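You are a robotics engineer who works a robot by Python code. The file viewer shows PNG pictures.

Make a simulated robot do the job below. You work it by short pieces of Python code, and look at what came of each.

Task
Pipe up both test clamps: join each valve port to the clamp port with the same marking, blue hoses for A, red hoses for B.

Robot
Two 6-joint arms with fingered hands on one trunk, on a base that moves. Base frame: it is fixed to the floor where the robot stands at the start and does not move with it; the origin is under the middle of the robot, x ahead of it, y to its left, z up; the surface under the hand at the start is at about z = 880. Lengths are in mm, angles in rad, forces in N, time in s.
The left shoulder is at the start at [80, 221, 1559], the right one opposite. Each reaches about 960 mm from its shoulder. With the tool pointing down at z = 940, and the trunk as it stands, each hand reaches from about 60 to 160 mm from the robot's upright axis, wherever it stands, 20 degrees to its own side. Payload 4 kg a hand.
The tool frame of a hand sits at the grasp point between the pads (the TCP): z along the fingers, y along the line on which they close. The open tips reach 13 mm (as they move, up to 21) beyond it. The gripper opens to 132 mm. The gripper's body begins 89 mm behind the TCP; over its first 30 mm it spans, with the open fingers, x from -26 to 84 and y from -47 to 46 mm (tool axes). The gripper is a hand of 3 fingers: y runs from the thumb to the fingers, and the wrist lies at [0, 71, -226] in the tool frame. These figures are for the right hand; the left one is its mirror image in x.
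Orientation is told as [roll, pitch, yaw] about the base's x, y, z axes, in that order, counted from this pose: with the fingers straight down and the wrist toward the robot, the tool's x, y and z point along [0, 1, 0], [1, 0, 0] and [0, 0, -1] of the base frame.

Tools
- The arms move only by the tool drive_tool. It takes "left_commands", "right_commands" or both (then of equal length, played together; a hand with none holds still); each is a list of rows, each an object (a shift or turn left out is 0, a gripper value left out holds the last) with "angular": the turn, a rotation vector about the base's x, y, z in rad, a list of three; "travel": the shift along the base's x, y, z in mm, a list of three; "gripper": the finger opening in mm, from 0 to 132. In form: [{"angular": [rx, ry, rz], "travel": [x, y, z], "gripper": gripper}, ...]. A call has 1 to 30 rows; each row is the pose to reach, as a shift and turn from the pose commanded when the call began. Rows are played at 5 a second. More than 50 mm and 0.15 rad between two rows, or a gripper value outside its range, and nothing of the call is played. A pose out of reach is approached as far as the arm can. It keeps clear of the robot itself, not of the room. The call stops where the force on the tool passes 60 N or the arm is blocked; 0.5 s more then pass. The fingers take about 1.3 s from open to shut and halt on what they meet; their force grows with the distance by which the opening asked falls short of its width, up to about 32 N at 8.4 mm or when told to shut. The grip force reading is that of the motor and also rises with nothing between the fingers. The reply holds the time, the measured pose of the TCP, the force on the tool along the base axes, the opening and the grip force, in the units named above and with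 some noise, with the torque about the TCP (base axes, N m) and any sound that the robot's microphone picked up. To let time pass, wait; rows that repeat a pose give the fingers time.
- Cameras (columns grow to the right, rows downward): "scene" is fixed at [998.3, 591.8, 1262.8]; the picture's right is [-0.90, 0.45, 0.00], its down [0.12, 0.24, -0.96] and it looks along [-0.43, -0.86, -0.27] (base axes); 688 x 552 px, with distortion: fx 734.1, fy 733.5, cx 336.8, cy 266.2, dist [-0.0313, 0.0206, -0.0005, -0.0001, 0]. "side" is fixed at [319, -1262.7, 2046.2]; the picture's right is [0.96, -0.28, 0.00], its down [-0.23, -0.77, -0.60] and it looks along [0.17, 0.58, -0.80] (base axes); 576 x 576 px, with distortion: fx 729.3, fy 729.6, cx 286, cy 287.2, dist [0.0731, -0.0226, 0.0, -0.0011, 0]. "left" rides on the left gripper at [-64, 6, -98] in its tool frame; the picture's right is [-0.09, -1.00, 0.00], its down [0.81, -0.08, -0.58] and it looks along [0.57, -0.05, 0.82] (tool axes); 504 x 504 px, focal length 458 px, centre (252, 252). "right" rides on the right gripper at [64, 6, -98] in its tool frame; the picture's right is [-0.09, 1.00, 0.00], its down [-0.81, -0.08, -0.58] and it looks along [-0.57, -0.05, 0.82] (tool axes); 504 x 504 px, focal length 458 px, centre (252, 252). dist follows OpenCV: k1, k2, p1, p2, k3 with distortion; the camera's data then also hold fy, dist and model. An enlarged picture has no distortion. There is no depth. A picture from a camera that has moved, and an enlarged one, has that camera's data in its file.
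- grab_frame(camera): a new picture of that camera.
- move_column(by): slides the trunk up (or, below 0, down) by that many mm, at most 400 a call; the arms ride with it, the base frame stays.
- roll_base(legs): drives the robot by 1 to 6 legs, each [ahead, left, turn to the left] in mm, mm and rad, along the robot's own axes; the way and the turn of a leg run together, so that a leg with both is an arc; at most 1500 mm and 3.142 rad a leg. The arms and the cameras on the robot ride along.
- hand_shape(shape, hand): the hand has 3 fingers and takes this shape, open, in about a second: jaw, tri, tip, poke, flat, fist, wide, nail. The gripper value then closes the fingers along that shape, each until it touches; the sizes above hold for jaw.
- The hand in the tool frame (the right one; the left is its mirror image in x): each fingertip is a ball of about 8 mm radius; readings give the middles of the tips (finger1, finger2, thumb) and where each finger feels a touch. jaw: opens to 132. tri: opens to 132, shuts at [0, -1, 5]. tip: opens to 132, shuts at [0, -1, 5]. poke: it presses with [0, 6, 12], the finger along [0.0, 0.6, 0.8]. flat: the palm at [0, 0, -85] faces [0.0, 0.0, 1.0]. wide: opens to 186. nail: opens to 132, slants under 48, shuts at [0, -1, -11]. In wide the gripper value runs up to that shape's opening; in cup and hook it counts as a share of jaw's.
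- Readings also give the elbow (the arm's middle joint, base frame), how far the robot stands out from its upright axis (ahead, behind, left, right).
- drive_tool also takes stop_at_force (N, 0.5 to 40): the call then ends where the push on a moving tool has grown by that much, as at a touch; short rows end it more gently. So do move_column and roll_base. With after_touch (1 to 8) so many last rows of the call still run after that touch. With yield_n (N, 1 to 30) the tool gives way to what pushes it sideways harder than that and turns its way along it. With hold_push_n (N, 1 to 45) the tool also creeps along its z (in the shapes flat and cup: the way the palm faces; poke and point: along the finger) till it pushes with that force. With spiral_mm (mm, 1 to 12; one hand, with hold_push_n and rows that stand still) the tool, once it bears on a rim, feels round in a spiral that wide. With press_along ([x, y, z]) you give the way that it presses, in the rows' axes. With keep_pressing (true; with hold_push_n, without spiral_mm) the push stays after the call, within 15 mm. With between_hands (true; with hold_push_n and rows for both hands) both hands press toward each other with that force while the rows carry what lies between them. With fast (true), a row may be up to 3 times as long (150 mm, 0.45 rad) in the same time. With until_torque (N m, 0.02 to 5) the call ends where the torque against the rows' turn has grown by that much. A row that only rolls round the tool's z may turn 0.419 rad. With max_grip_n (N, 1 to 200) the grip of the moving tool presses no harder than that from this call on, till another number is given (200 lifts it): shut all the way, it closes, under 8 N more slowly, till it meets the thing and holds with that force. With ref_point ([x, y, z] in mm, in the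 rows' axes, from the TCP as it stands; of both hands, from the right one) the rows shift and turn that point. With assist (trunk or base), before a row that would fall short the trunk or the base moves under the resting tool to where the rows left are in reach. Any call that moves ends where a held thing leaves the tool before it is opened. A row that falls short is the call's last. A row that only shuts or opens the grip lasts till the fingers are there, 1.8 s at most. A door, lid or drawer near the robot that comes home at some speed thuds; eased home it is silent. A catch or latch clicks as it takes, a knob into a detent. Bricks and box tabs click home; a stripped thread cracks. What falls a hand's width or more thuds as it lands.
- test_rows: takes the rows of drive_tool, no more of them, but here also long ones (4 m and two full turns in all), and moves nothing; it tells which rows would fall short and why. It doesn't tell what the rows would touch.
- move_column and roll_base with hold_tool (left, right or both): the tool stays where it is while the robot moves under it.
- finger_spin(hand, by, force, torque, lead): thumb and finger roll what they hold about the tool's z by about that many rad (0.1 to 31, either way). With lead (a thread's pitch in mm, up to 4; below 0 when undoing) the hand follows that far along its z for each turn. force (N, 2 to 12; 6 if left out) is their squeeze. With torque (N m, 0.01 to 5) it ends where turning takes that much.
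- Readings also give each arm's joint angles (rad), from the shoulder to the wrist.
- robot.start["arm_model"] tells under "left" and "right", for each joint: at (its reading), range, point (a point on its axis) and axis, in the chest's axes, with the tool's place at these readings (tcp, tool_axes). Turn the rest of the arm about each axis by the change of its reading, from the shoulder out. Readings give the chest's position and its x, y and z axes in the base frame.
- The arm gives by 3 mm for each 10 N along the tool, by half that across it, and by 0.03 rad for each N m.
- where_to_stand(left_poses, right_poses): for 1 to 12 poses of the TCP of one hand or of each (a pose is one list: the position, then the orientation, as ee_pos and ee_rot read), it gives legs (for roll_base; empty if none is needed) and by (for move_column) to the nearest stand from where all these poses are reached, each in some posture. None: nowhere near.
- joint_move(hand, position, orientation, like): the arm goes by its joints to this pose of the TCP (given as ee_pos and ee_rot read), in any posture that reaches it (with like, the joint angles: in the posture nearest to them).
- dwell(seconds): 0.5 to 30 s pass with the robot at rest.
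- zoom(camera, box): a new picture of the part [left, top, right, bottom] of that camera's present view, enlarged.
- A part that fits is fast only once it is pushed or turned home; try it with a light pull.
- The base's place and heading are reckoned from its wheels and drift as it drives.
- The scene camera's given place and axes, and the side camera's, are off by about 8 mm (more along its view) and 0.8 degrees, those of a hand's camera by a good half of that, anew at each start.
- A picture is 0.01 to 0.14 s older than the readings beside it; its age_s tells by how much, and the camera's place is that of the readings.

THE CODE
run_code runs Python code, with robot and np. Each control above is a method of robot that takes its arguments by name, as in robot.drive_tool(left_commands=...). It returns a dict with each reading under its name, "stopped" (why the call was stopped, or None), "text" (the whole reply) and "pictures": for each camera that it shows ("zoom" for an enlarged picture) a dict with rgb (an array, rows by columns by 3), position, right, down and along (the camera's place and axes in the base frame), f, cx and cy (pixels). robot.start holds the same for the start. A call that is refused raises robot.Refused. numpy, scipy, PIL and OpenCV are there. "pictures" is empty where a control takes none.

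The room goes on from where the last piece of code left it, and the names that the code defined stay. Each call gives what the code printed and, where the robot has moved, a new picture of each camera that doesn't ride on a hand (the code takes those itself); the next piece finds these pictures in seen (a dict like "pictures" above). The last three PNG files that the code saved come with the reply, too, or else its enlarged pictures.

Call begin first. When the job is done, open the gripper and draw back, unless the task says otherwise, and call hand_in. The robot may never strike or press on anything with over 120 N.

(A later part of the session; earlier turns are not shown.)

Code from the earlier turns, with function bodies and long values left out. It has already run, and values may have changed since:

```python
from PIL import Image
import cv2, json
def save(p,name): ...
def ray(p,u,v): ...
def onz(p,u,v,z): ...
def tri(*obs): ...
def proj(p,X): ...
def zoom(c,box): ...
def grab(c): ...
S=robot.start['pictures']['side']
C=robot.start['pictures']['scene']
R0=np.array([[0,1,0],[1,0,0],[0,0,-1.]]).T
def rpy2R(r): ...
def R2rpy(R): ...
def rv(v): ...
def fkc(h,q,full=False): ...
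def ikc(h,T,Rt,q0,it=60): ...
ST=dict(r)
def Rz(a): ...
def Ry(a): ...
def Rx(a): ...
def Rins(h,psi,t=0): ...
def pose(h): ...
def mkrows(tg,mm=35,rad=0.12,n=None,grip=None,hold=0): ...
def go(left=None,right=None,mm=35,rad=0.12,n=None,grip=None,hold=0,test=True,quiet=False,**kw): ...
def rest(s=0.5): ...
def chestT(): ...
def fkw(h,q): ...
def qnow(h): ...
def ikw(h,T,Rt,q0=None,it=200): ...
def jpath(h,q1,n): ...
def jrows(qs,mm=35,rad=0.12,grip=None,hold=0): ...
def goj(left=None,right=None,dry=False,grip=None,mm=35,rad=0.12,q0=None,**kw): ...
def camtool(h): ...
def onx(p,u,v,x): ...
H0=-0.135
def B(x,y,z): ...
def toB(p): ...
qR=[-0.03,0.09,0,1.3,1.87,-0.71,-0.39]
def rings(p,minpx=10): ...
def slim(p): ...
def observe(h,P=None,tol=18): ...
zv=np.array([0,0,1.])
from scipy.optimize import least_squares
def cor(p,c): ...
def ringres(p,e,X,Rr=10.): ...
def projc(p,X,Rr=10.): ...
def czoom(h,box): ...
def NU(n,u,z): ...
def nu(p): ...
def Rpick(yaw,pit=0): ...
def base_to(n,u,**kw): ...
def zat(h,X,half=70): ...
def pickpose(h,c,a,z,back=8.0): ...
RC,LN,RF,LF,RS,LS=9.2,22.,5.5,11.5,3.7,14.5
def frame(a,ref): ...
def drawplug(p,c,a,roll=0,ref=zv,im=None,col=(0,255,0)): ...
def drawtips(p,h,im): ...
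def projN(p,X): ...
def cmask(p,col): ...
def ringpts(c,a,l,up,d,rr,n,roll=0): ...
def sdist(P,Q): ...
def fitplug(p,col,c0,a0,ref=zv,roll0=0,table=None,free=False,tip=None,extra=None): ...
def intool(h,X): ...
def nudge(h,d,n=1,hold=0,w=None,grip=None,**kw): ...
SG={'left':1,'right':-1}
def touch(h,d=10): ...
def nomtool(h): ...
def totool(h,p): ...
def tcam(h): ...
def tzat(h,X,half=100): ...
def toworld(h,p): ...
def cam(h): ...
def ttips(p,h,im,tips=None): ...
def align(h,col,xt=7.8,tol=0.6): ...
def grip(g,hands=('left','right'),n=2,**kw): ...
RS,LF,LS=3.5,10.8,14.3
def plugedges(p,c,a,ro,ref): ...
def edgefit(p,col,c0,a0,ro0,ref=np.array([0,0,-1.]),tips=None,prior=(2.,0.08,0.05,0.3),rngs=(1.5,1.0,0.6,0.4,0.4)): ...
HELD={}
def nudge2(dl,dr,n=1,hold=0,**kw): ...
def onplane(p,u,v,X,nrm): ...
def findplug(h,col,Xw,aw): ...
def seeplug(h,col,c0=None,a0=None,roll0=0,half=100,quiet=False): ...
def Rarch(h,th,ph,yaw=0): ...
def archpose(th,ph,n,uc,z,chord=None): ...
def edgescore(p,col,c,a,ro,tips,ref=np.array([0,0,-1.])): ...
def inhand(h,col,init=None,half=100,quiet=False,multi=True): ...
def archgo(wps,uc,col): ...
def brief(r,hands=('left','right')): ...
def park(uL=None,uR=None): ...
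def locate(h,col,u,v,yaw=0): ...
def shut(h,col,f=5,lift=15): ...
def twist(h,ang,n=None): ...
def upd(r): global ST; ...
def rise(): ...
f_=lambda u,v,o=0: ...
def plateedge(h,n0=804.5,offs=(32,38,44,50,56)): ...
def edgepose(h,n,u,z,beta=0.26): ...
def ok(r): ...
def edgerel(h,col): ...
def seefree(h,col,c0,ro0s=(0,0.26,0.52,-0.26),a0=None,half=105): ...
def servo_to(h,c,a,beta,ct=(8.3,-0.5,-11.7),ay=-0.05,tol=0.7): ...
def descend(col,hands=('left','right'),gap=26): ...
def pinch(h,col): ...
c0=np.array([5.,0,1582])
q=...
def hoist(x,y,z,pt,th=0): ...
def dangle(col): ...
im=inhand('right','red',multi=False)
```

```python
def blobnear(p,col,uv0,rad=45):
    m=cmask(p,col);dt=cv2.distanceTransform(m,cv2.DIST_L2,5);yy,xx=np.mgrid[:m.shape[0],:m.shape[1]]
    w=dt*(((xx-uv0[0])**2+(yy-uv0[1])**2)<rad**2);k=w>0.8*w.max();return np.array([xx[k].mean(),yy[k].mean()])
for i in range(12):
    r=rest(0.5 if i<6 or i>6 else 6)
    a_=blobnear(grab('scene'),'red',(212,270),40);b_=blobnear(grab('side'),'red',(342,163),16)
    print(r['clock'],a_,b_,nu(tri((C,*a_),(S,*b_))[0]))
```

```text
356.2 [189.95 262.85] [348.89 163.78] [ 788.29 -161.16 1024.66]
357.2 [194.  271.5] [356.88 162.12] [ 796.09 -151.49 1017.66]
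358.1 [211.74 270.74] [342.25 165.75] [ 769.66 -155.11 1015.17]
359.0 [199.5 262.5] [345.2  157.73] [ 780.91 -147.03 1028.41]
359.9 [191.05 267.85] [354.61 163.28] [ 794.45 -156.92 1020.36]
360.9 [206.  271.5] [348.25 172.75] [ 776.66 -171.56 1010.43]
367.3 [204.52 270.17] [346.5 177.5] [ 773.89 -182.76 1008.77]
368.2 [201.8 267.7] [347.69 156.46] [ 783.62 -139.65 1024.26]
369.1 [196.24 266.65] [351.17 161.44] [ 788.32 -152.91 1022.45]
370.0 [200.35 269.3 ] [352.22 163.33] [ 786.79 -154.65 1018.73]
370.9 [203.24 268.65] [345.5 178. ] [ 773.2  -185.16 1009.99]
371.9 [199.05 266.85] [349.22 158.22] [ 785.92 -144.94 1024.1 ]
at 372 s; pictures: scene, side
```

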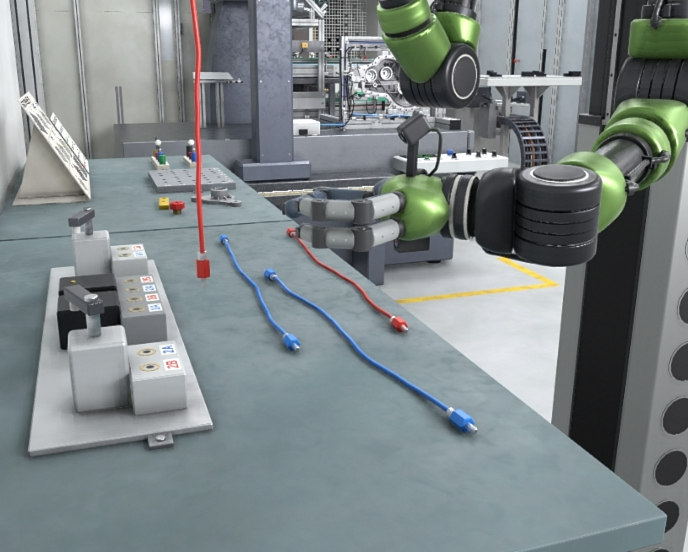

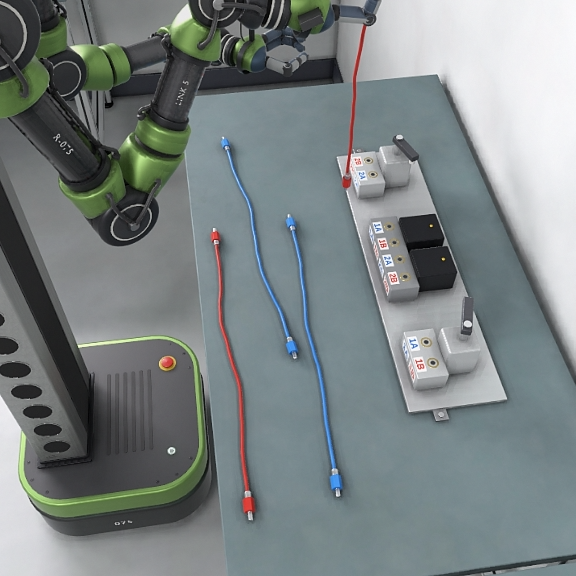

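```python
ok(nudge('right',NU(-20,0,0),n=8))
ok(upd(robot.move_column(by=-112)));rest(2)
def track(col,n=4,dt=0.5):
    T=pose('right')[0];X0=T+NU(10,120,-505);out=[]
    for i in range(n):
        r=rest(dt);a_=blobnear(grab('scene'),col,proj(C,X0),45);b_=blobnear(grab('side'),col,proj(S,X0),25)
        out.append(nu(tri((C,*a_),(S,*b_))[0]));print(r['clock'],out[-1])
    return np.array(out)
track('red');save(zoom('scene',[160,300,280,396]),'a.png')
```

```text
382.4 [ 758.72 -177.74  903.15]
383.4 [ 759.62 -173.65  903.32]
384.3 [ 760.05 -168.41  902.33]
385.2 [ 760.28 -166.14  902.98]
at 386 s; pictures: scene, side, a.png
```

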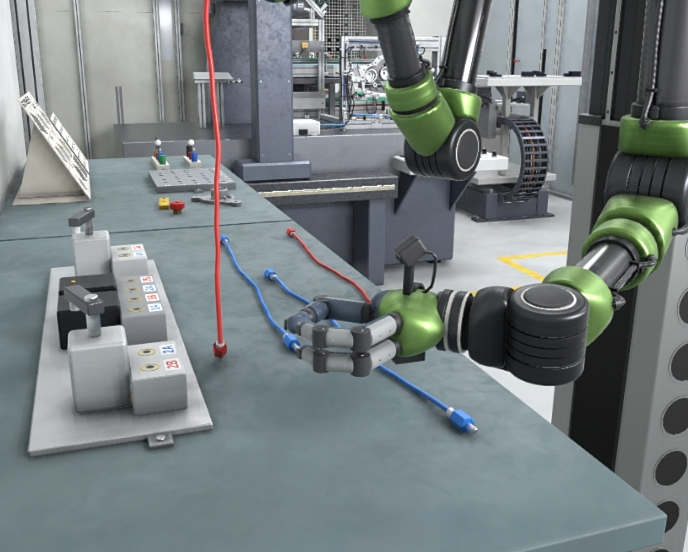

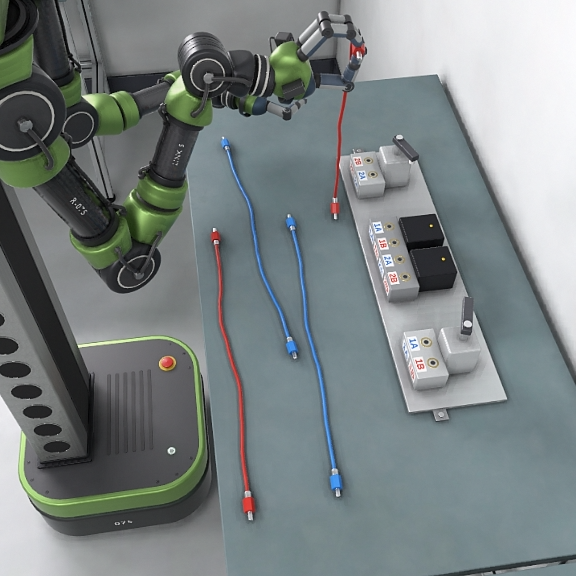

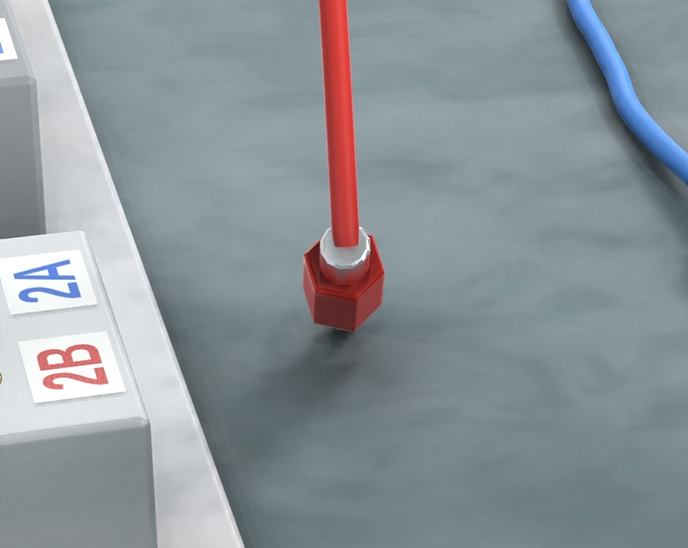

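```python
for i in range(4):
    ok(nudge('right',[0,0,3.5],n=5,hold=8));track('red',1)
track('red',3)
ok(upd(robot.move_column(by=110)))
track('red',5)
```

```text
391.7 [ 761.55 -195.9   905.1 ]
395.4 [ 757.27 -201.34  905.31]
398.8 [ 756.07 -204.82  906.46]
402.0 [ 756.04 -209.65  907.95]
402.5 [ 756.04 -209.65  907.95]
403.0 [ 756.04 -209.65  907.95]
403.6 [ 756.04 -209.65  907.95]
406.2 [ 747.89 -199.81 1015.83]
407.2 [ 755.53 -220.41 1016.89]
408.1 [ 767.52 -162.13 1032.76]
409.0 [ 747.7  -211.31 1014.26]
409.9 [ 754.4  -215.18 1015.49]
at 410 s; pictures: scene, side
```

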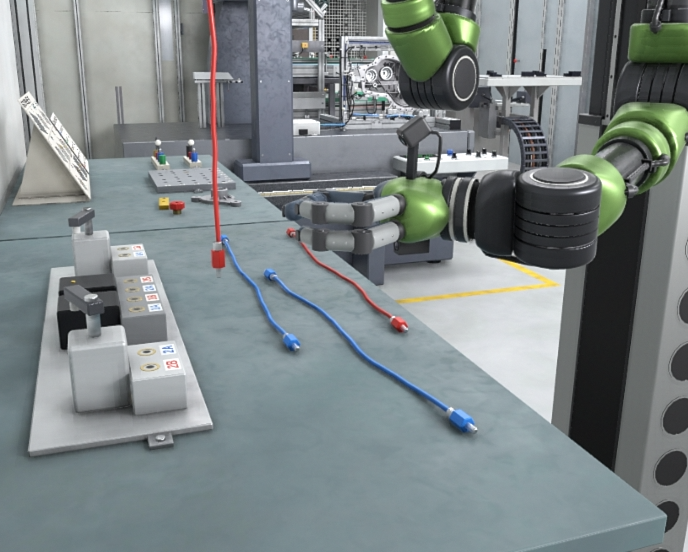

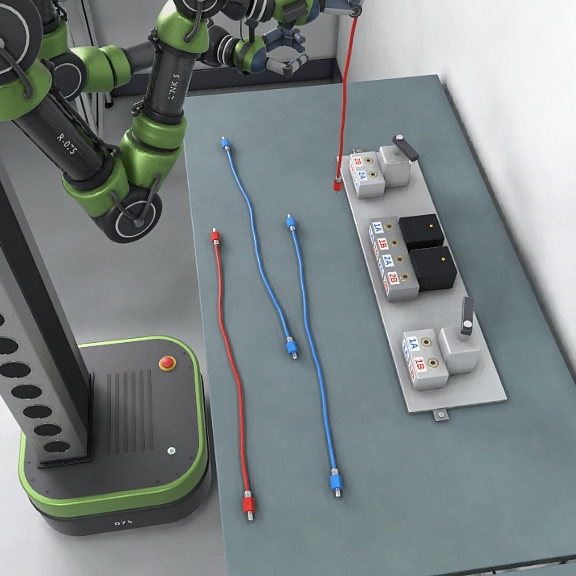

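```python
for ps in (0,-0.35,-0.6): print(ps,ikw('left',NU(755,-210,1020),Rins('left',H0+ps))[:2])
ok(goj(left=(NU(690,-60,1060),Rins('left',H0-0.35)),grip=46))
ok(goj(left=(NU(715,-196,1020),Rins('left',H0-0.35))))
ims=[]
for i in range(8):
    rest(0.5);p=tcam('left');ims.append(cv2.resize(p['rgb'],(378,378)))
Image.fromarray(np.vstack([np.hstack(ims[:4]),np.hstack(ims[4:])])).save('a.png')
```

```text
0 (array([-0.52, -0.07,  0.  ,  1.19,  2.74, -0.47, -1.21]), np.float64(0.0014715954212642095))
-0.35 (array([-0.26, -0.05,  0.  ,  1.17,  1.97, -0.89, -0.59]), np.float64(0.10483960490831161))
-0.6 (array([-0.11,  0.05,  0.  ,  1.06,  1.74, -1.23, -0.49]), np.float64(0.019250687683353685))
t=415 stopped=None
 left nu [ 690.33  -62.05 1060.9 ] F(nu) [-0.55  0.33  0.1 ] gap 45.6 gf 0.1
t=417 stopped=None
 left nu [ 715.11 -193.92 1019.1 ] F(nu) [ 0.39 -0.65 -0.1 ] gap 45.6 gf 0.0
at 423 s; pictures: scene, side, a.png
```

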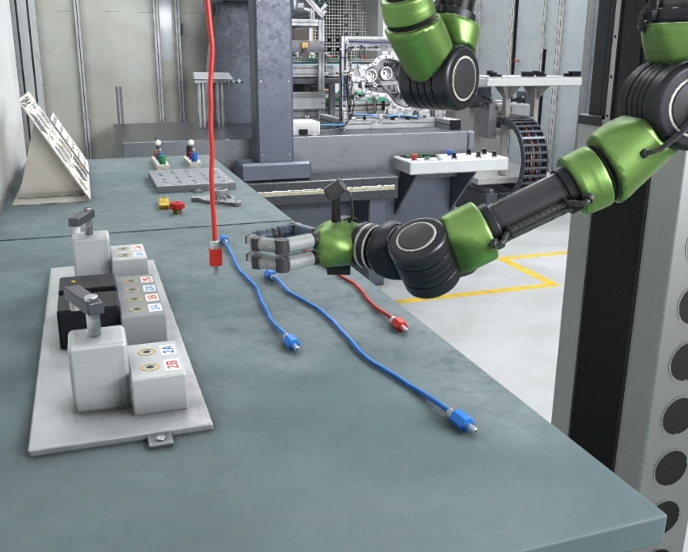

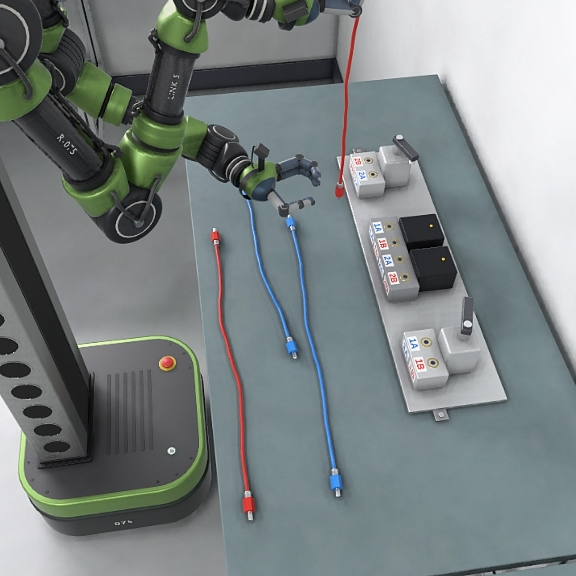

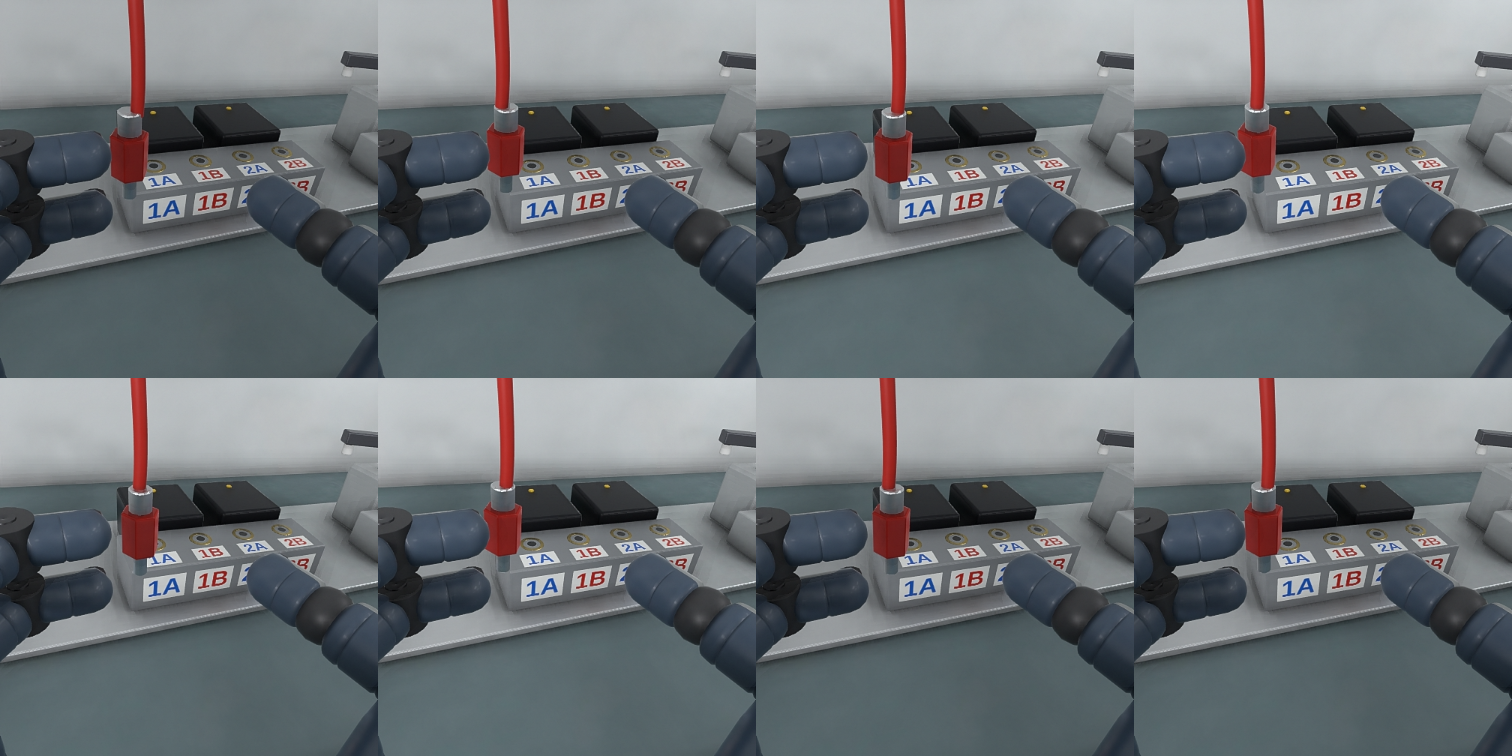

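```python
h='left'
def sample(h,col,c0,n=4,ro0s=(0,0.35,0.7),dt=0.5):
    out=[]
    for i in range(n):
        rest(dt);c,a,ro,im=seefree(h,col,c0,ro0s=ro0s,a0=np.array([SG[h],0,0.]));out.append(np.r_[c,a,ro])
    out=np.array(out);ro=np.angle(np.exp(6j*out[:,6]).mean())/6
    return out[:,:3].mean(0),out[:,3:6].mean(0),ro,im,out[:,:3].std(0)
p=tcam(h);o,d=ray(p,175,205);c0=o+d*168
c,a,ro,im,sd=sample(h,'red',c0,n=5);print(c,a,ro,sd)
Image.fromarray(im).save('a.png')
```

```text
left free plug tool [14.83 22.11 40.39] [0.999, 0.001, 0.049] roll 0.39 err 0.04 score 4966 | nu [ 760.33 -186.77 1004.05] [0.042, -0.018, -0.999]
left free plug tool [14.94 24.76 40.72] [0.999, 0.009, 0.049] roll 0.39 err 0.06 score 4916 | nu [ 761.55 -184.41 1003.93] [0.044, -0.01, -0.999]
left free plug tool [14.74 23.88 40.83] [0.998, 0.005, 0.06] roll 0.39 err 0.05 score 4950 | nu [ 761.36 -185.27 1004.13] [0.053, -0.018, -0.998]
left free plug tool [14.84 23.2  40.53] [0.999, 0.003, 0.053] roll 0.39 err 0.05 score 5014 | nu [ 760.94 -185.79 1004.04] [0.046, -0.017, -0.999]
left free plug tool [14.86 24.07 40.83] [0.999, 0.003, 0.051] roll 0.39 err 0.06 score 4943 | nu [ 761.42 -185.09 1004.02] [0.045, -0.017, -0.999]
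[14.84 23.6  40.66] [1.   0.   0.05] 0.3902079637511953 [0.06 0.89 0.17]
at 426 s; pictures: scene, side, a.png
```

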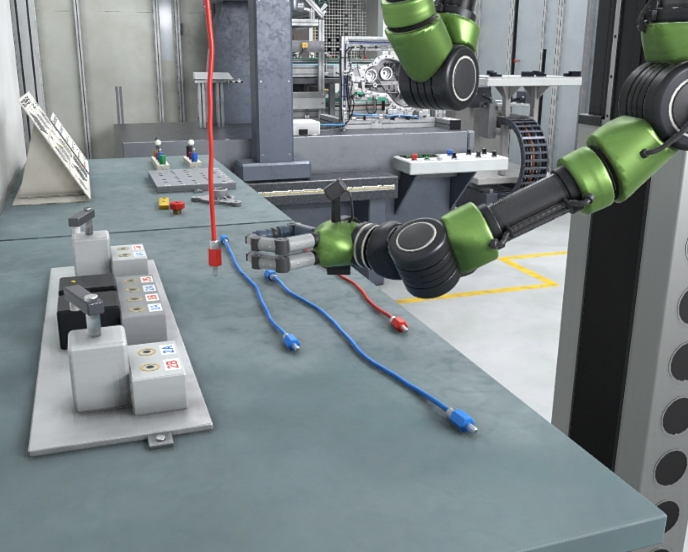

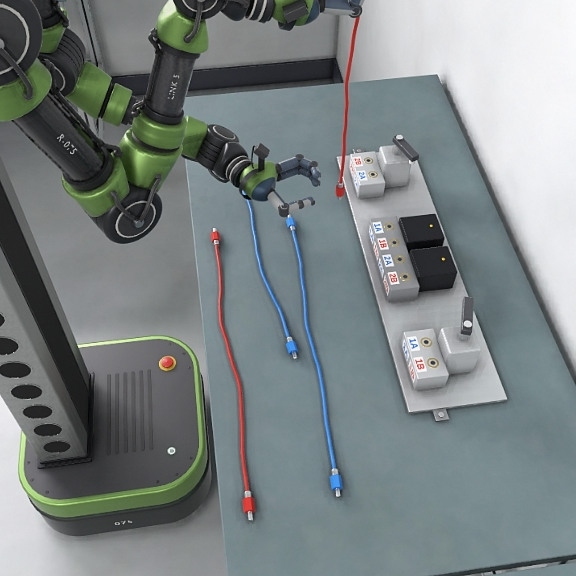

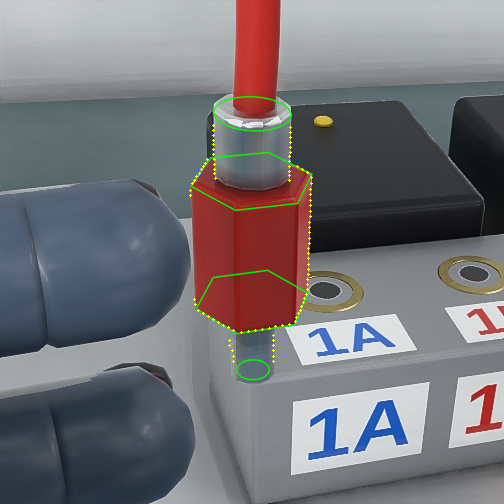

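```python
def servo_hang(h,c,a,ro,ct,mm=8,level=True):
    T,Rr=pose(h);cw=T+Rr@c;aw=Rr@a/np.linalg.norm(a)
    d=(np.pi/6-ro+np.pi/6)%(np.pi/3)-np.pi/6
    R1=rv(np.array([0,0,-1.])*d)@Rr if abs(d)>0.04 else Rr
    ctv=np.array([ct[0]*SG[h],ct[1],ct[2]]);T1=cw-R1@ctv
    ok(go(**{h:(T1,R1)},mm=mm,rad=0.06,hold=1,quiet=True));return ctv
ct=servo_hang(h,c,a,ro,(8.3,-0.5,25))
ok(nudge(h,pose(h)[1][:,2]*36.3,n=6,hold=1,grip=34))
c,a,ro,im,sd=sample(h,'red',np.array([8.3,-0.5,-11.3]),n=3,ro0s=(0.5,));print(c,a,ro,sd)
ct=servo_hang(h,c,a,ro,(8.3,-0.5,-11.3))
grip(24,(h,),n=2)
c,a,ro,im,sd=sample(h,'red',ct,n=3,ro0s=(0.5,));print(c,a,ro,sd)
Image.fromarray(im).save('a.png')
```

```text
left free plug tool [  7.44  -1.76 -13.2 ] [0.998, 0.001, 0.061] roll -0.51 err 0.05 score 4638 | nu [ 759.12 -186.92 1005.46] [0.046, -0.03, -0.999]
left free plug tool [  7.44  -1.53 -13.  ] [0.998, -0.002, 0.063] roll -0.51 err 0.06 score 4651 | nu [ 759.41 -186.81 1005.56] [0.046, -0.033, -0.998]
left free plug tool [  7.42  -1.67 -13.  ] [0.998, -0.0, 0.058] roll -0.51 err 0.06 score 4615 | nu [ 759.34 -186.94 1005.58] [0.042, -0.029, -0.999]
[  7.43  -1.65 -13.07] [ 1.   -0.    0.06] -0.5118330359588443 [0.01 0.1  0.1 ]
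left free plug tool [  8.65   0.45 -11.25] [0.998, 0.004, 0.061] roll -0.51 err 0.08 score 4631 | nu [ 760.09 -186.92 1005.13] [0.047, -0.027, -0.999]
left free plug tool [  8.62   0.45 -11.27] [0.998, 0.004, 0.064] roll -0.51 err 0.08 score 4632 | nu [ 760.07 -186.92 1005.16] [0.049, -0.028, -0.998]
left free plug tool [  8.63   0.36 -11.16] [0.998, 0.003, 0.064] roll -0.51 err 0.05 score 4625 | nu [ 760.13 -187.04 1005.14] [0.049, -0.029, -0.998]
[  8.63   0.42 -11.23] [1.   0.   0.06] -0.5131025031690616 [0.01 0.04 0.05]
at 436 s; pictures: scene, side, a.png
```

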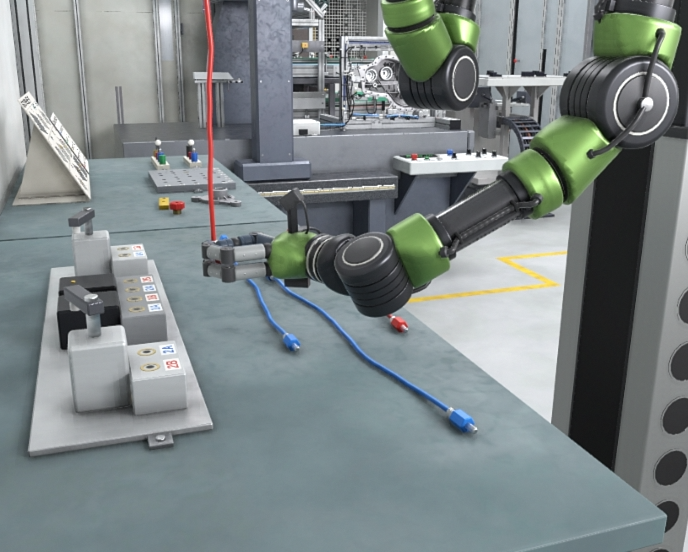

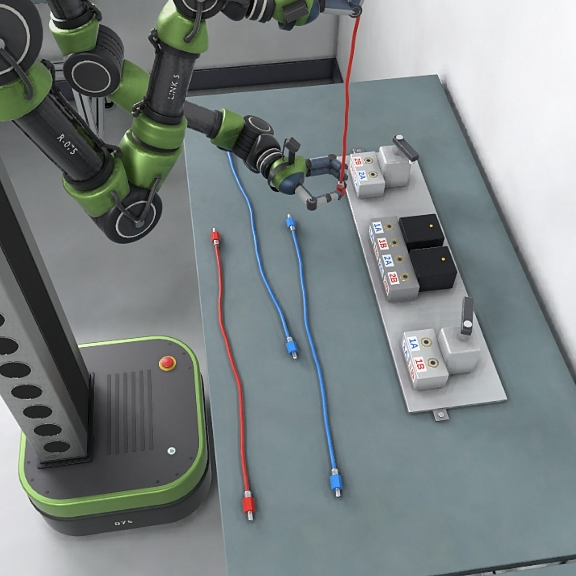

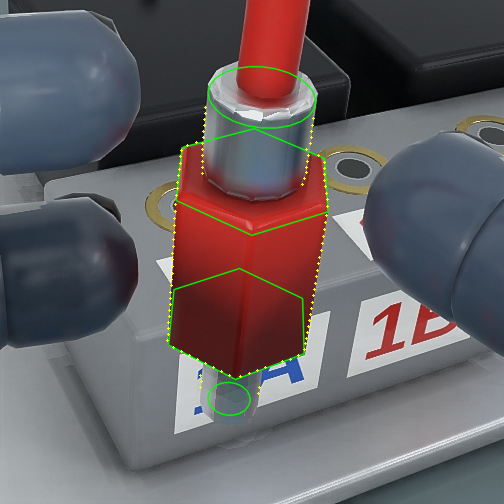

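```python
r=grip(0,(h,),n=4,max_grip_n=5);print(r.get(h+'_touch'),r[h+'_fingertips'])
inhand(h,'red',(c*[1,0,1],a,0.52))
r=grip(0,(h,),n=4,max_grip_n=12);print(r.get(h+'_touch'),r[h+'_fingertips'])
im0=inhand(h,'red')
ok(goj(right=(NU(755,-310,1440),Rarch('right',0.15,1.8)),mm=20,rad=0.06))
ok(goj(left=(NU(765,-80,1040),Rins('left',H0-0.2)),right=(NU(765,-360,1280),Rarch('right',0.7,1.6)),mm=20,rad=0.06))
inhand('left','red',multi=False);inhand('right','red',multi=False)
ok(goj(left=(NU(780,-50,1050),Rins('left',H0)),right=(NU(780,-375,1060),Rins('right',H0)),mm=20,rad=0.06))
Image.fromarray(np.hstack([im0,inhand('left','red'),inhand('right','red')])).save('a.png')
```

```text
[[-11.4, 7.0, -9.9], [10.8, 7.6, -11.3], [-0.1, -7.6, -12.6]] [[-11.8, 14.0, -11.3], [12.1, 14.8, -11.5], [-1.0, -14.4, -11.3]]
left held [  8.61   0.71 -11.84] [0.998, -0.043, 0.045] roll 0.45 err 0.09 score 3922 tip [ 33.86  -0.37 -10.71] gap 11.1
[[-11.1, 6.5, -11.0], [10.4, 9.0, -11.0], [-0.3, -6.3, -11.7]] [[-11.3, 13.2, -10.1], [12.2, 14.2, -11.3], [-0.1, -13.2, -13.3]]
left held [  8.83   0.97 -11.76] [0.999, -0.037, 0.03] roll 0.45 err 0.07 score 3598 tip [ 34.1    0.03 -11.  ] gap 10.9
t=440 stopped=None
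 right nu [ 757.24 -310.91 1440.8 ] F(nu) [-0.08  0.59 -0.8 ] gap 9.9 gf 12.7
t=444 stopped=None
 left nu [ 763.89  -79.81 1040.  ] F(nu) [ 0.42  1.37 -0.1 ] gap 11.1 gf 12.0
 right nu [ 762.72 -358.71 1278.3 ] F(nu) [ 0.5   0.77 -0.6 ] gap 9.9 gf 11.8
left held [  8.67   0.75 -12.12] [0.999, -0.046, 0.02] roll 0.46 err 0.05 score 3698 tip [ 33.93  -0.41 -11.62] gap 11.1
right held [ -8.76   0.58 -12.96] [-0.989, -0.013, -0.15] roll 0.68 err 0.07 score 3980 tip [-33.77   0.25 -16.75] gap 9.9
t=449 stopped=None
 left nu [ 780.35  -49.42 1048.8 ] F(nu) [ 0.25 -0.37  0.3 ] gap 11.1 gf 11.8
 right nu [ 778.82 -375.49 1061.1 ] F(nu) [-0.47 -0.27 -0.1 ] gap 9.9 gf 11.7
left held [  8.72   0.77 -12.12] [0.999, -0.041, 0.015] roll 0.47 err 0.05 score 3749 tip [ 33.99  -0.28 -11.73] gap 11.1
right held [ -8.17   0.63 -13.41] [-0.981, -0.005, -0.193] roll 0.68 err 0.07 score 3627 tip [-33.     0.49 -18.29] gap 9.9
at 449 s; pictures: scene, side, a.png
```

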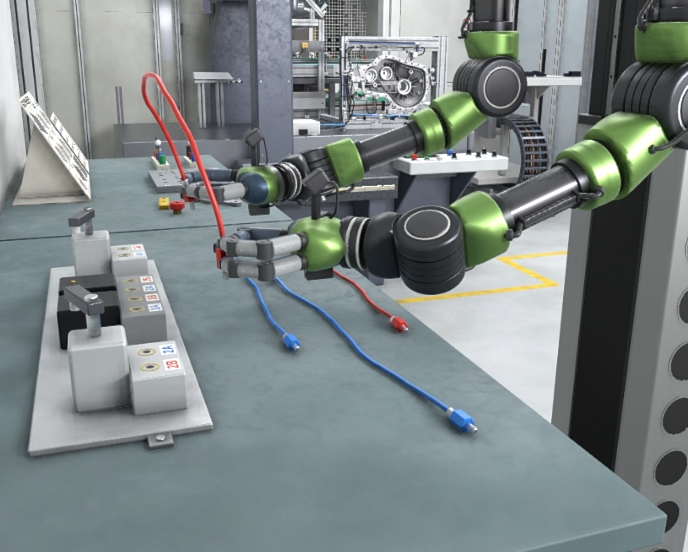

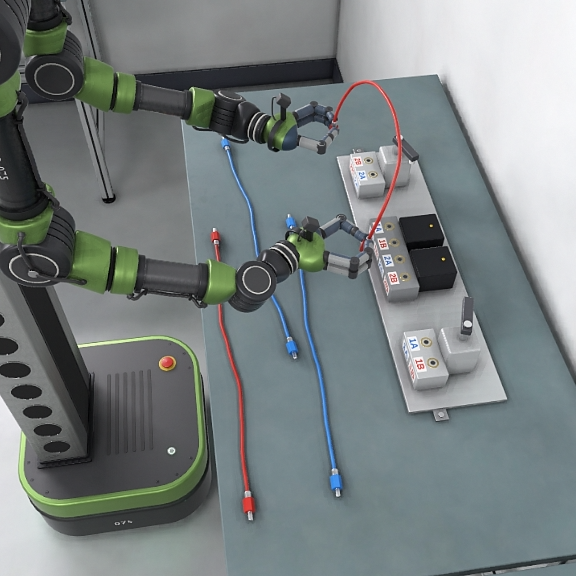

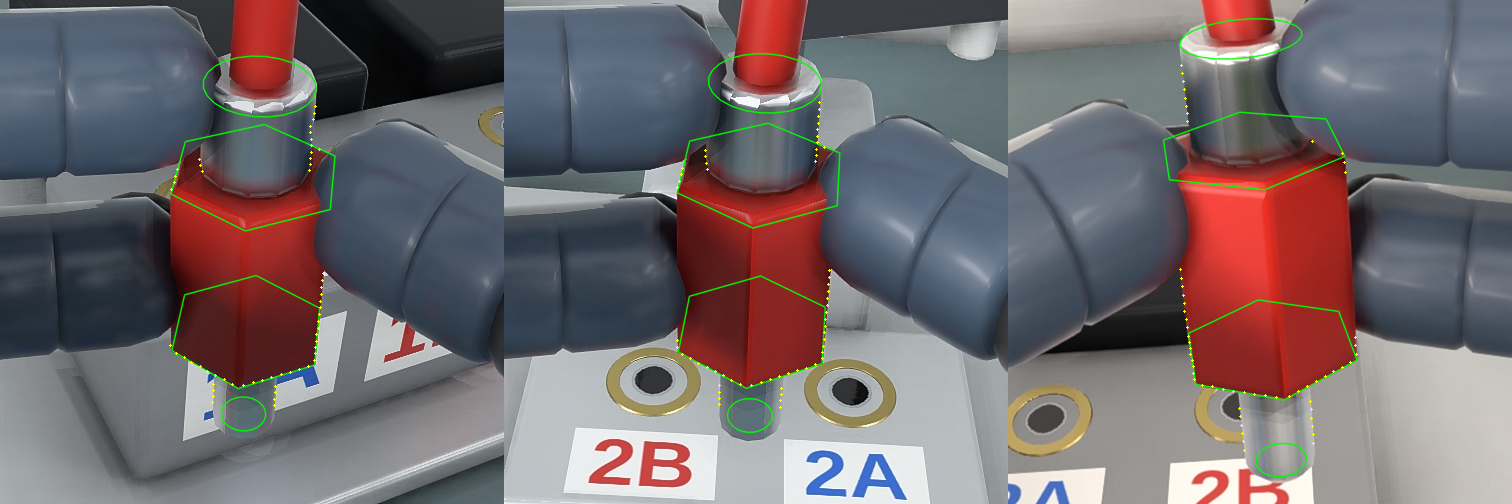

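```python
ok(upd(robot.move_column(by=-100,hold_tool='both')));brief(ST);print(ST['chest position'],qnow('left'),qnow('right'))
zc=zoom('scene',[200,120,520,376]);im=zc['rgb'].copy()
for h in ('left','right'):
    c_,Cx=chestT();t,Rr,P,A=fkc(h,qnow(h),True);W=Cx@P[4]+c_;ax=Cx@A[4];print(h,'wrist',nu(W),nu(ax),'TCP',nu(pose(h)[0]))
    for dz in (0,-40,-50,-60,-70):
        pts=projN(zc,[W+[50*np.cos(t),50*np.sin(t),dz] for t in np.linspace(0,6.28,40)])
        if h=='left': cv2.polylines(im,[pts.astype(np.int32)],True,(255,255,0),1)
Image.fromarray(np.hstack([zc['rgb'],im])).save('a.png')
```

```text
t=451 stopped=None
 left nu [ 780.69  -48.97 1049.9 ] F(nu) [ 0.01 -0.1  -1.2 ] gap 11.1 gf 11.6
 right nu [ 778.74 -375.61 1061.6 ] F(nu) [ 0.63 -0.22 -0.7 ] gap 9.9 gf 11.9
[154.7, -233.4, 1483.7] [ 0.03 -0.23  0.    1.74  1.63 -0.74 -0.08] [ 0.05 -0.24  0.    1.78  1.6  -0.74 -0.04]
left wrist [ 550.39   20.85 1052.54] [0.06 0.06 1.  ] TCP [ 780.69  -48.97 1049.9 ]
right wrist [ 549.91 -445.5  1063.94] [-0.02  0.03 -1.  ] TCP [ 778.74 -375.61 1061.6 ]
at 451 s; pictures: scene, side, a.png
```

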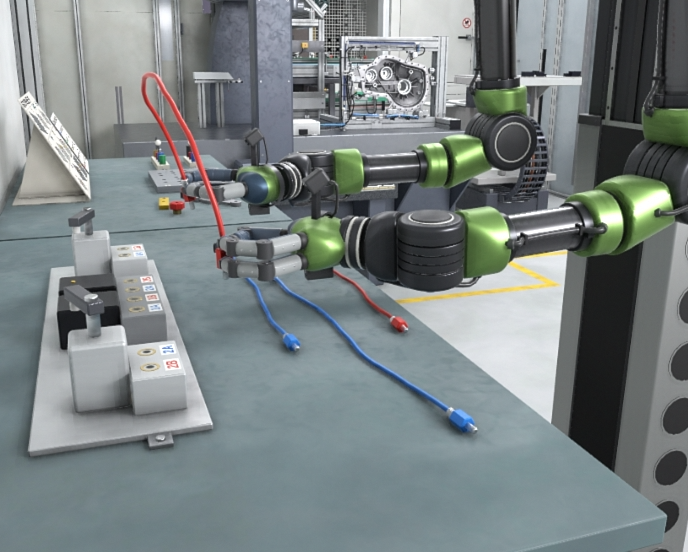

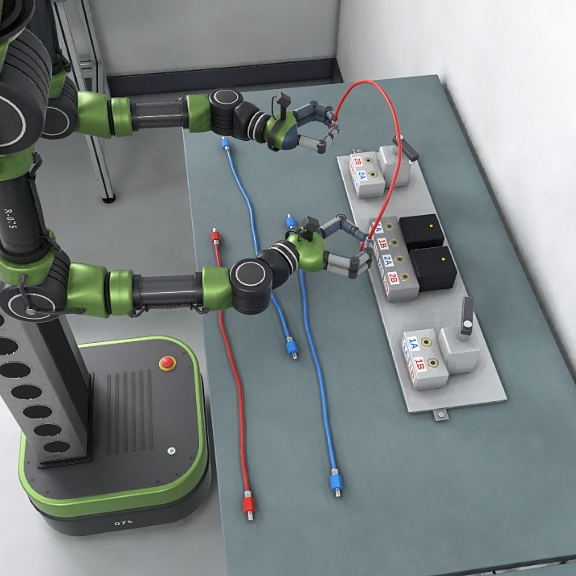

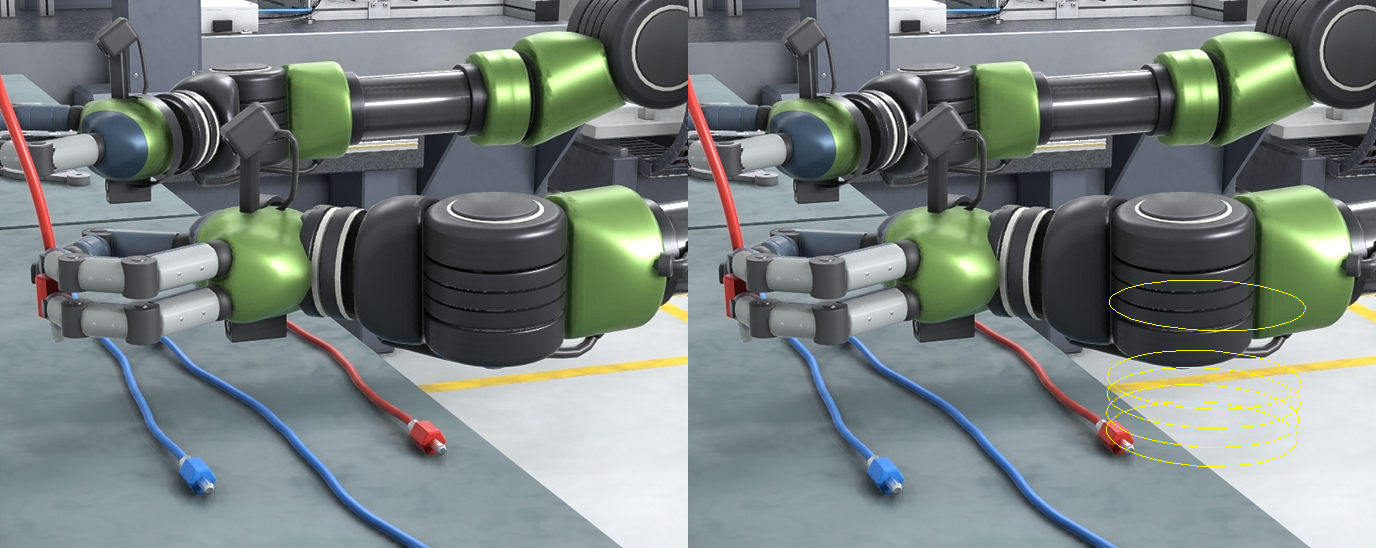

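```python
ZP=935.5
def goldmask(p):
    im=cv2.GaussianBlur(p['rgb'],(0,0),0.8).astype(float);g=(im[...,0]+im[...,1])/2-im[...,2]
    return ((g/(im.mean(2)+20)>0.22)&(np.abs(im[...,0]-im[...,1])<0.25*im[...,0])&(im[...,1]>50))
def seeport(h,X0,half=60,fitz=False):
    T,Rr=pose(h);p=toworld(h,tzat(h,Rr.T@(X0-T),half));m=goldmask(p);v,u=np.nonzero(m)
    D=np.array(p['along'])+np.outer((u-p['cx'])/p['f'],p['right'])+np.outer((v-p['cy'])/p['f'],p['down'])
    P=(p['position']+D*((X0[2]-p['position'][2])/D[:,2])[:,None])[:,:2]
    best=None
    for dx in np.arange(-14,14.1,1.):
        for dy in np.arange(-14,14.1,1.):
            n=(np.abs(np.linalg.norm(P[::4]-X0[:2]-[dx,dy],axis=1)-8.7)<1.4).sum()
            if best is None or n>best[0]:best=(n,X0[:2]+[dx,dy])
    cc=best[1]
    for w in (2.5,2.0,2.0):
        k=np.abs(np.linalg.norm(P-cc,axis=1)-8.7)<w
        s=least_squares(lambda x:np.linalg.norm(P[k]-x[:2],axis=1)-x[2],np.r_[cc,8.7]);cc=s.x[:2]
    ang=np.arctan2(*(P[k]-cc).T[::-1]);cov=len(set((ang//0.2).astype(int)))/32
    X=np.r_[cc,X0[2]];im=p['rgb'].copy()
    for rr in (7.4,10): cv2.polylines(im,[(projN(p,[X+[rr*np.cos(t),rr*np.sin(t),0] for t in np.linspace(0,6.28,50)])*16).astype(np.int32)],True,(0,255,0),1,cv2.LINE_AA,4)
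    return X,s.x[2],cov,im
def tipw(h):
    T,Rr=pose(h);c,a,ro=HELD[h];return T+Rr@(c+a*(LN/2+LS)),Rr@a
def plugpose(h,X,psi,tmin=-0.04,tmax=0.3):
    c,a,ro=HELD[h];Rr=Rins(h,H0+psi);aw=Rr@a
    w=np.cross(aw,[0,0,-1.]);w*=np.arcsin(np.linalg.norm(w))/max(np.linalg.norm(w),1e-9)
    side=np.cross(zv,Rr[:,2]);t=w@side;w=w+side*(np.clip(t,tmin,tmax)-t)
    R1=rv(w)@Rr;return np.array(X)-R1@(c+a*(LN/2+LS)),R1
PORT={k:NU(856,u,ZP) for k,u in dict(c2B=-40,c2A=-84,v1A=-235,v1B=-279,v2A=-323,v2B=-367,c1A=-519,c1B=-563).items()}
TP={'left':'c2B','right':'v2B'}
ok(go(left=plugpose('left',PORT['c2B']+NU(-15,0,35),0),right=plugpose('right',PORT['v2B']+NU(-15,0,35),0),mm=15,rad=0.05,hold=2))
ims=[]
for h in TP:
    X,rr,cov,im=seeport(h,PORT[TP[h]]);PORT[TP[h]]=X;print(h,nu(X),rr,cov);ims.append(im)
Image.fromarray(np.hstack(ims+[grab('right')['rgb']])).save('a.png')
```

```text
t=453 stopped=None
 left nu [ 852.7   -42.62 1004.6 ] F(nu) [-0.04 -0.25 -0.15] gap 11.1 gf 11.9
 right nu [ 856.12 -365.8  1003.3 ] F(nu) [ 0.26  0.12 -0.42] gap 9.9 gf 12.1
left [851.32 -33.73 935.5 ] 8.756770345986176 1.0
right [ 853.98 -360.65  935.5 ] 8.638589409836142 1.0
at 454 s; pictures: scene, side, a.png
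```

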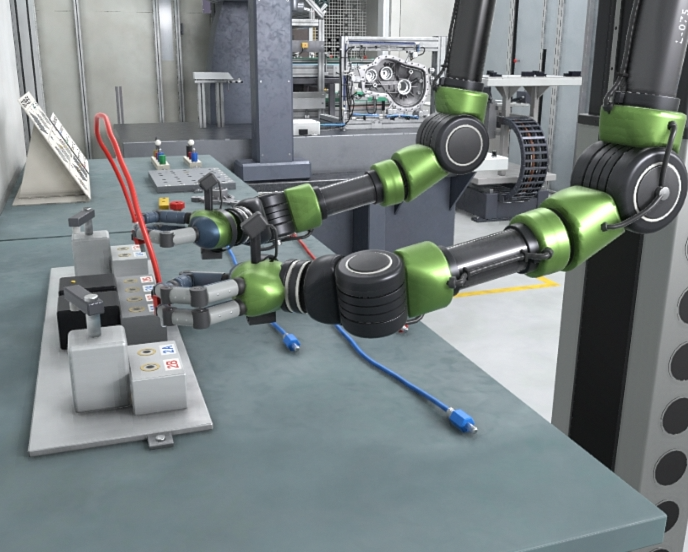

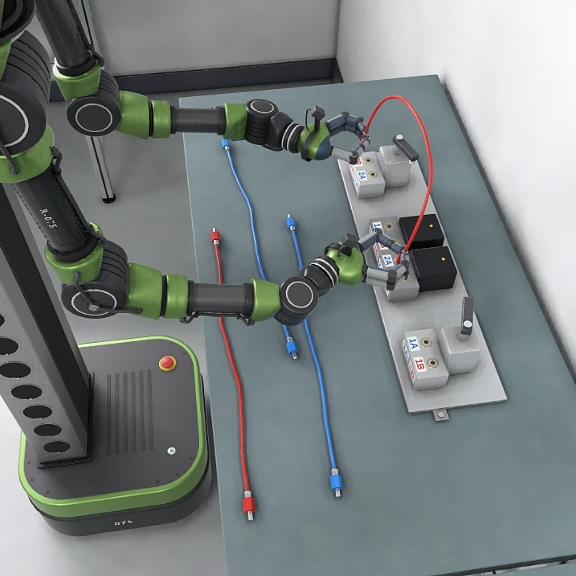

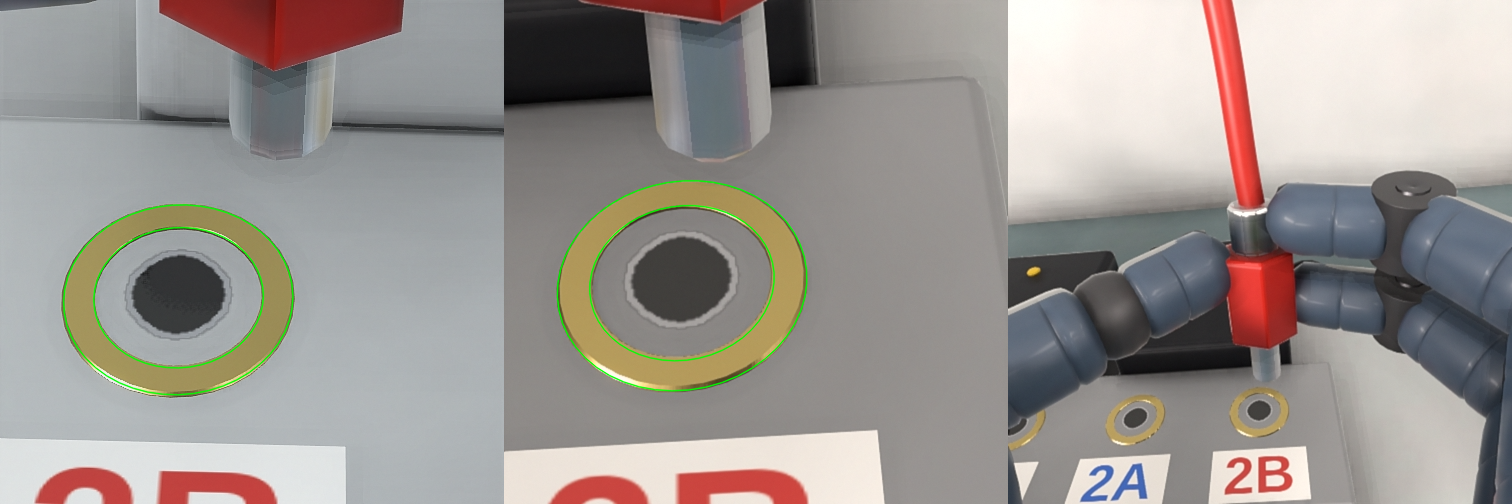

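```python
def hover(h,k,dz,psi,col='red',see=True,**kw):
    ok(go(**{h:plugpose(h,PORT[k]+[0,0,dz],psi,**kw)},mm=6,rad=0.04,hold=2,quiet=True,stop_at_force=5))
    inhand(h,col,multi=False,quiet=True);X,rr,cov,im=seeport(h,PORT[k])
    if cov>0.45: PORT[k]=X
    t,aw=tipw(h);print(h,'port',nu(X),'r %.2f cov %.2f'%(rr,cov),'tip-port',nu(t-X),'axis',np.round(nu(aw),3).tolist(),'held',HELD[h][0],np.round(HELD[h][1],3).tolist())
    return im
def sczoom(X,half=22,camn='scene'):
    P0=C if camn=='scene' else S;u,v=proj(P0,X);return zoom(camn,[u-half*1.25,v-half,u+half*1.25,v+half])
h='left';k='c2B'
ims=[hover(h,k,16,0),hover(h,k,5,0)]
z=zoom('scene',[120,335,180,383]);save(z,'b.png')
Image.fromarray(np.hstack(ims)).save('a.png')
```

```text
left port [850.45 -31.89 935.5 ] r 8.76 cov 1.00 tip-port [ 0.   -0.48 16.65] axis [-0.001, 0.005, -1.0] held [  8.71   0.74 -12.14] [0.999, -0.042, 0.009]
left port [849.67 -31.98 935.5 ] r 8.62 cov 0.88 tip-port [ 2.2  -0.46  2.66] axis [-0.011, -0.006, -1.0] held [  8.85   0.74 -11.97] [0.999, -0.043, 0.003]
at 456 s; pictures: scene, side, b.png, a.png
```

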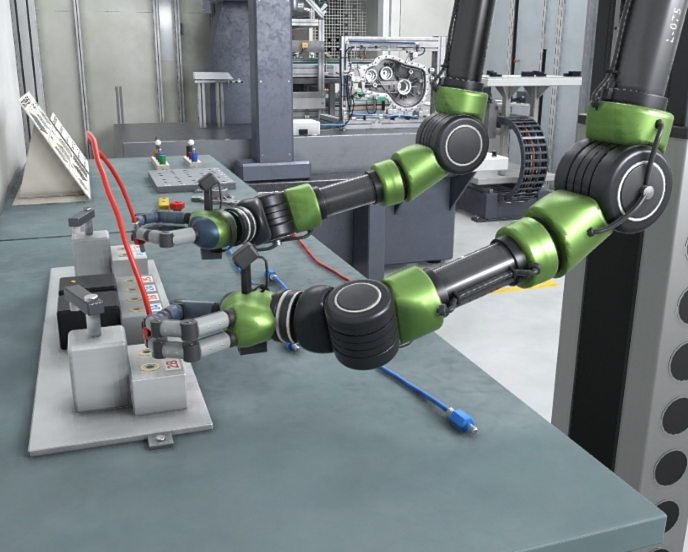

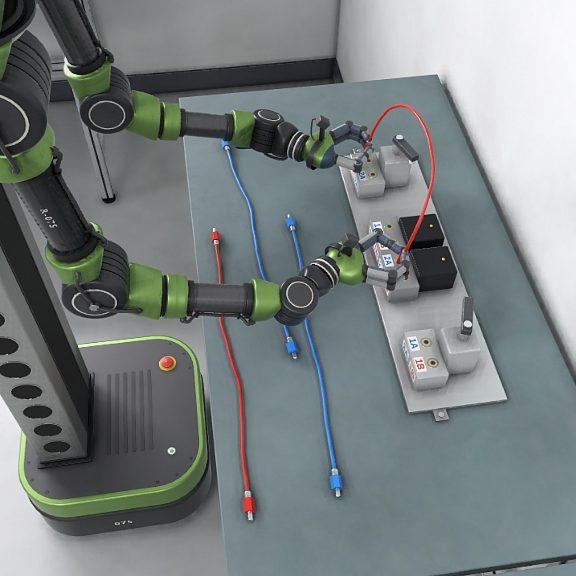

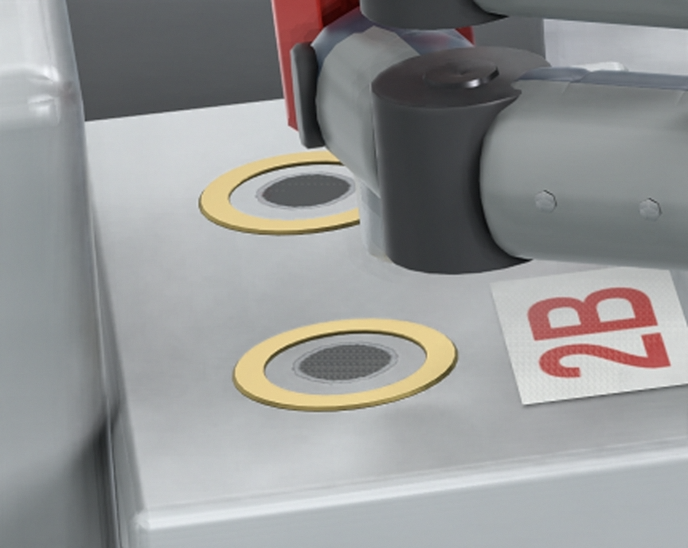

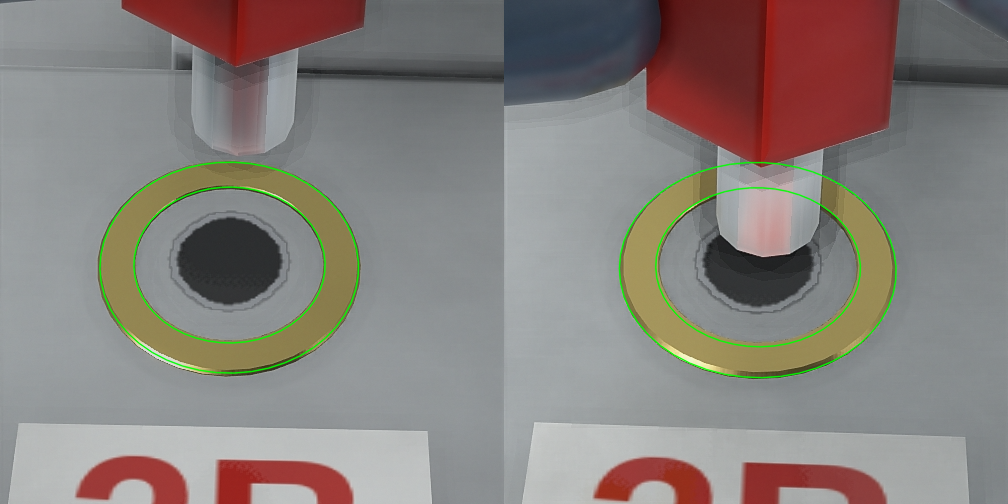

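```python
zc=zoom('scene',[110,340,220,428]);save(zc,'a.png')
print(slim(zc))
Xb=NU(873,-8,888)
for z in (888,920,928,935): print(z,proj(zc,NU(873,-8,z)),proj(zc,NU(826,-8,z)))
t,aw=tipw('left');print(nu(t),nu(pose('left')[0]),ST['left_fingertips'])
print(proj(zc,t),proj(zc,PORT['c2B']))
```

```text
{'position': array([ 998.3,  591.8, 1262.8]), 'right': array([-0.9 ,  0.45,  0.  ]), 'down': array([ 0.12,  0.24, -0.96]), 'along': array([-0.43, -0.86, -0.27]), 'f': 4532.8, 'cx': 1408.0, 'cy': -457.0, 'age_s': 0.122}
888 [245.05 560.91] [521.53 519.2 ]
920 [232.15 390.13] [511.88 351.13]
928 [228.88 346.84] [509.43 308.54]
935 [226.01 308.76] [507.28 271.08]
[851.86 -32.43 938.16] [864.24 -33.28 972.1 ] [[-11.3, 13.2, -10.1], [11.8, 15.1, -12.0], [0.4, -13.2, -12.6]]
[337.51 218.66] [351.56 232.06]
at 456 s; pictures: a.png
```

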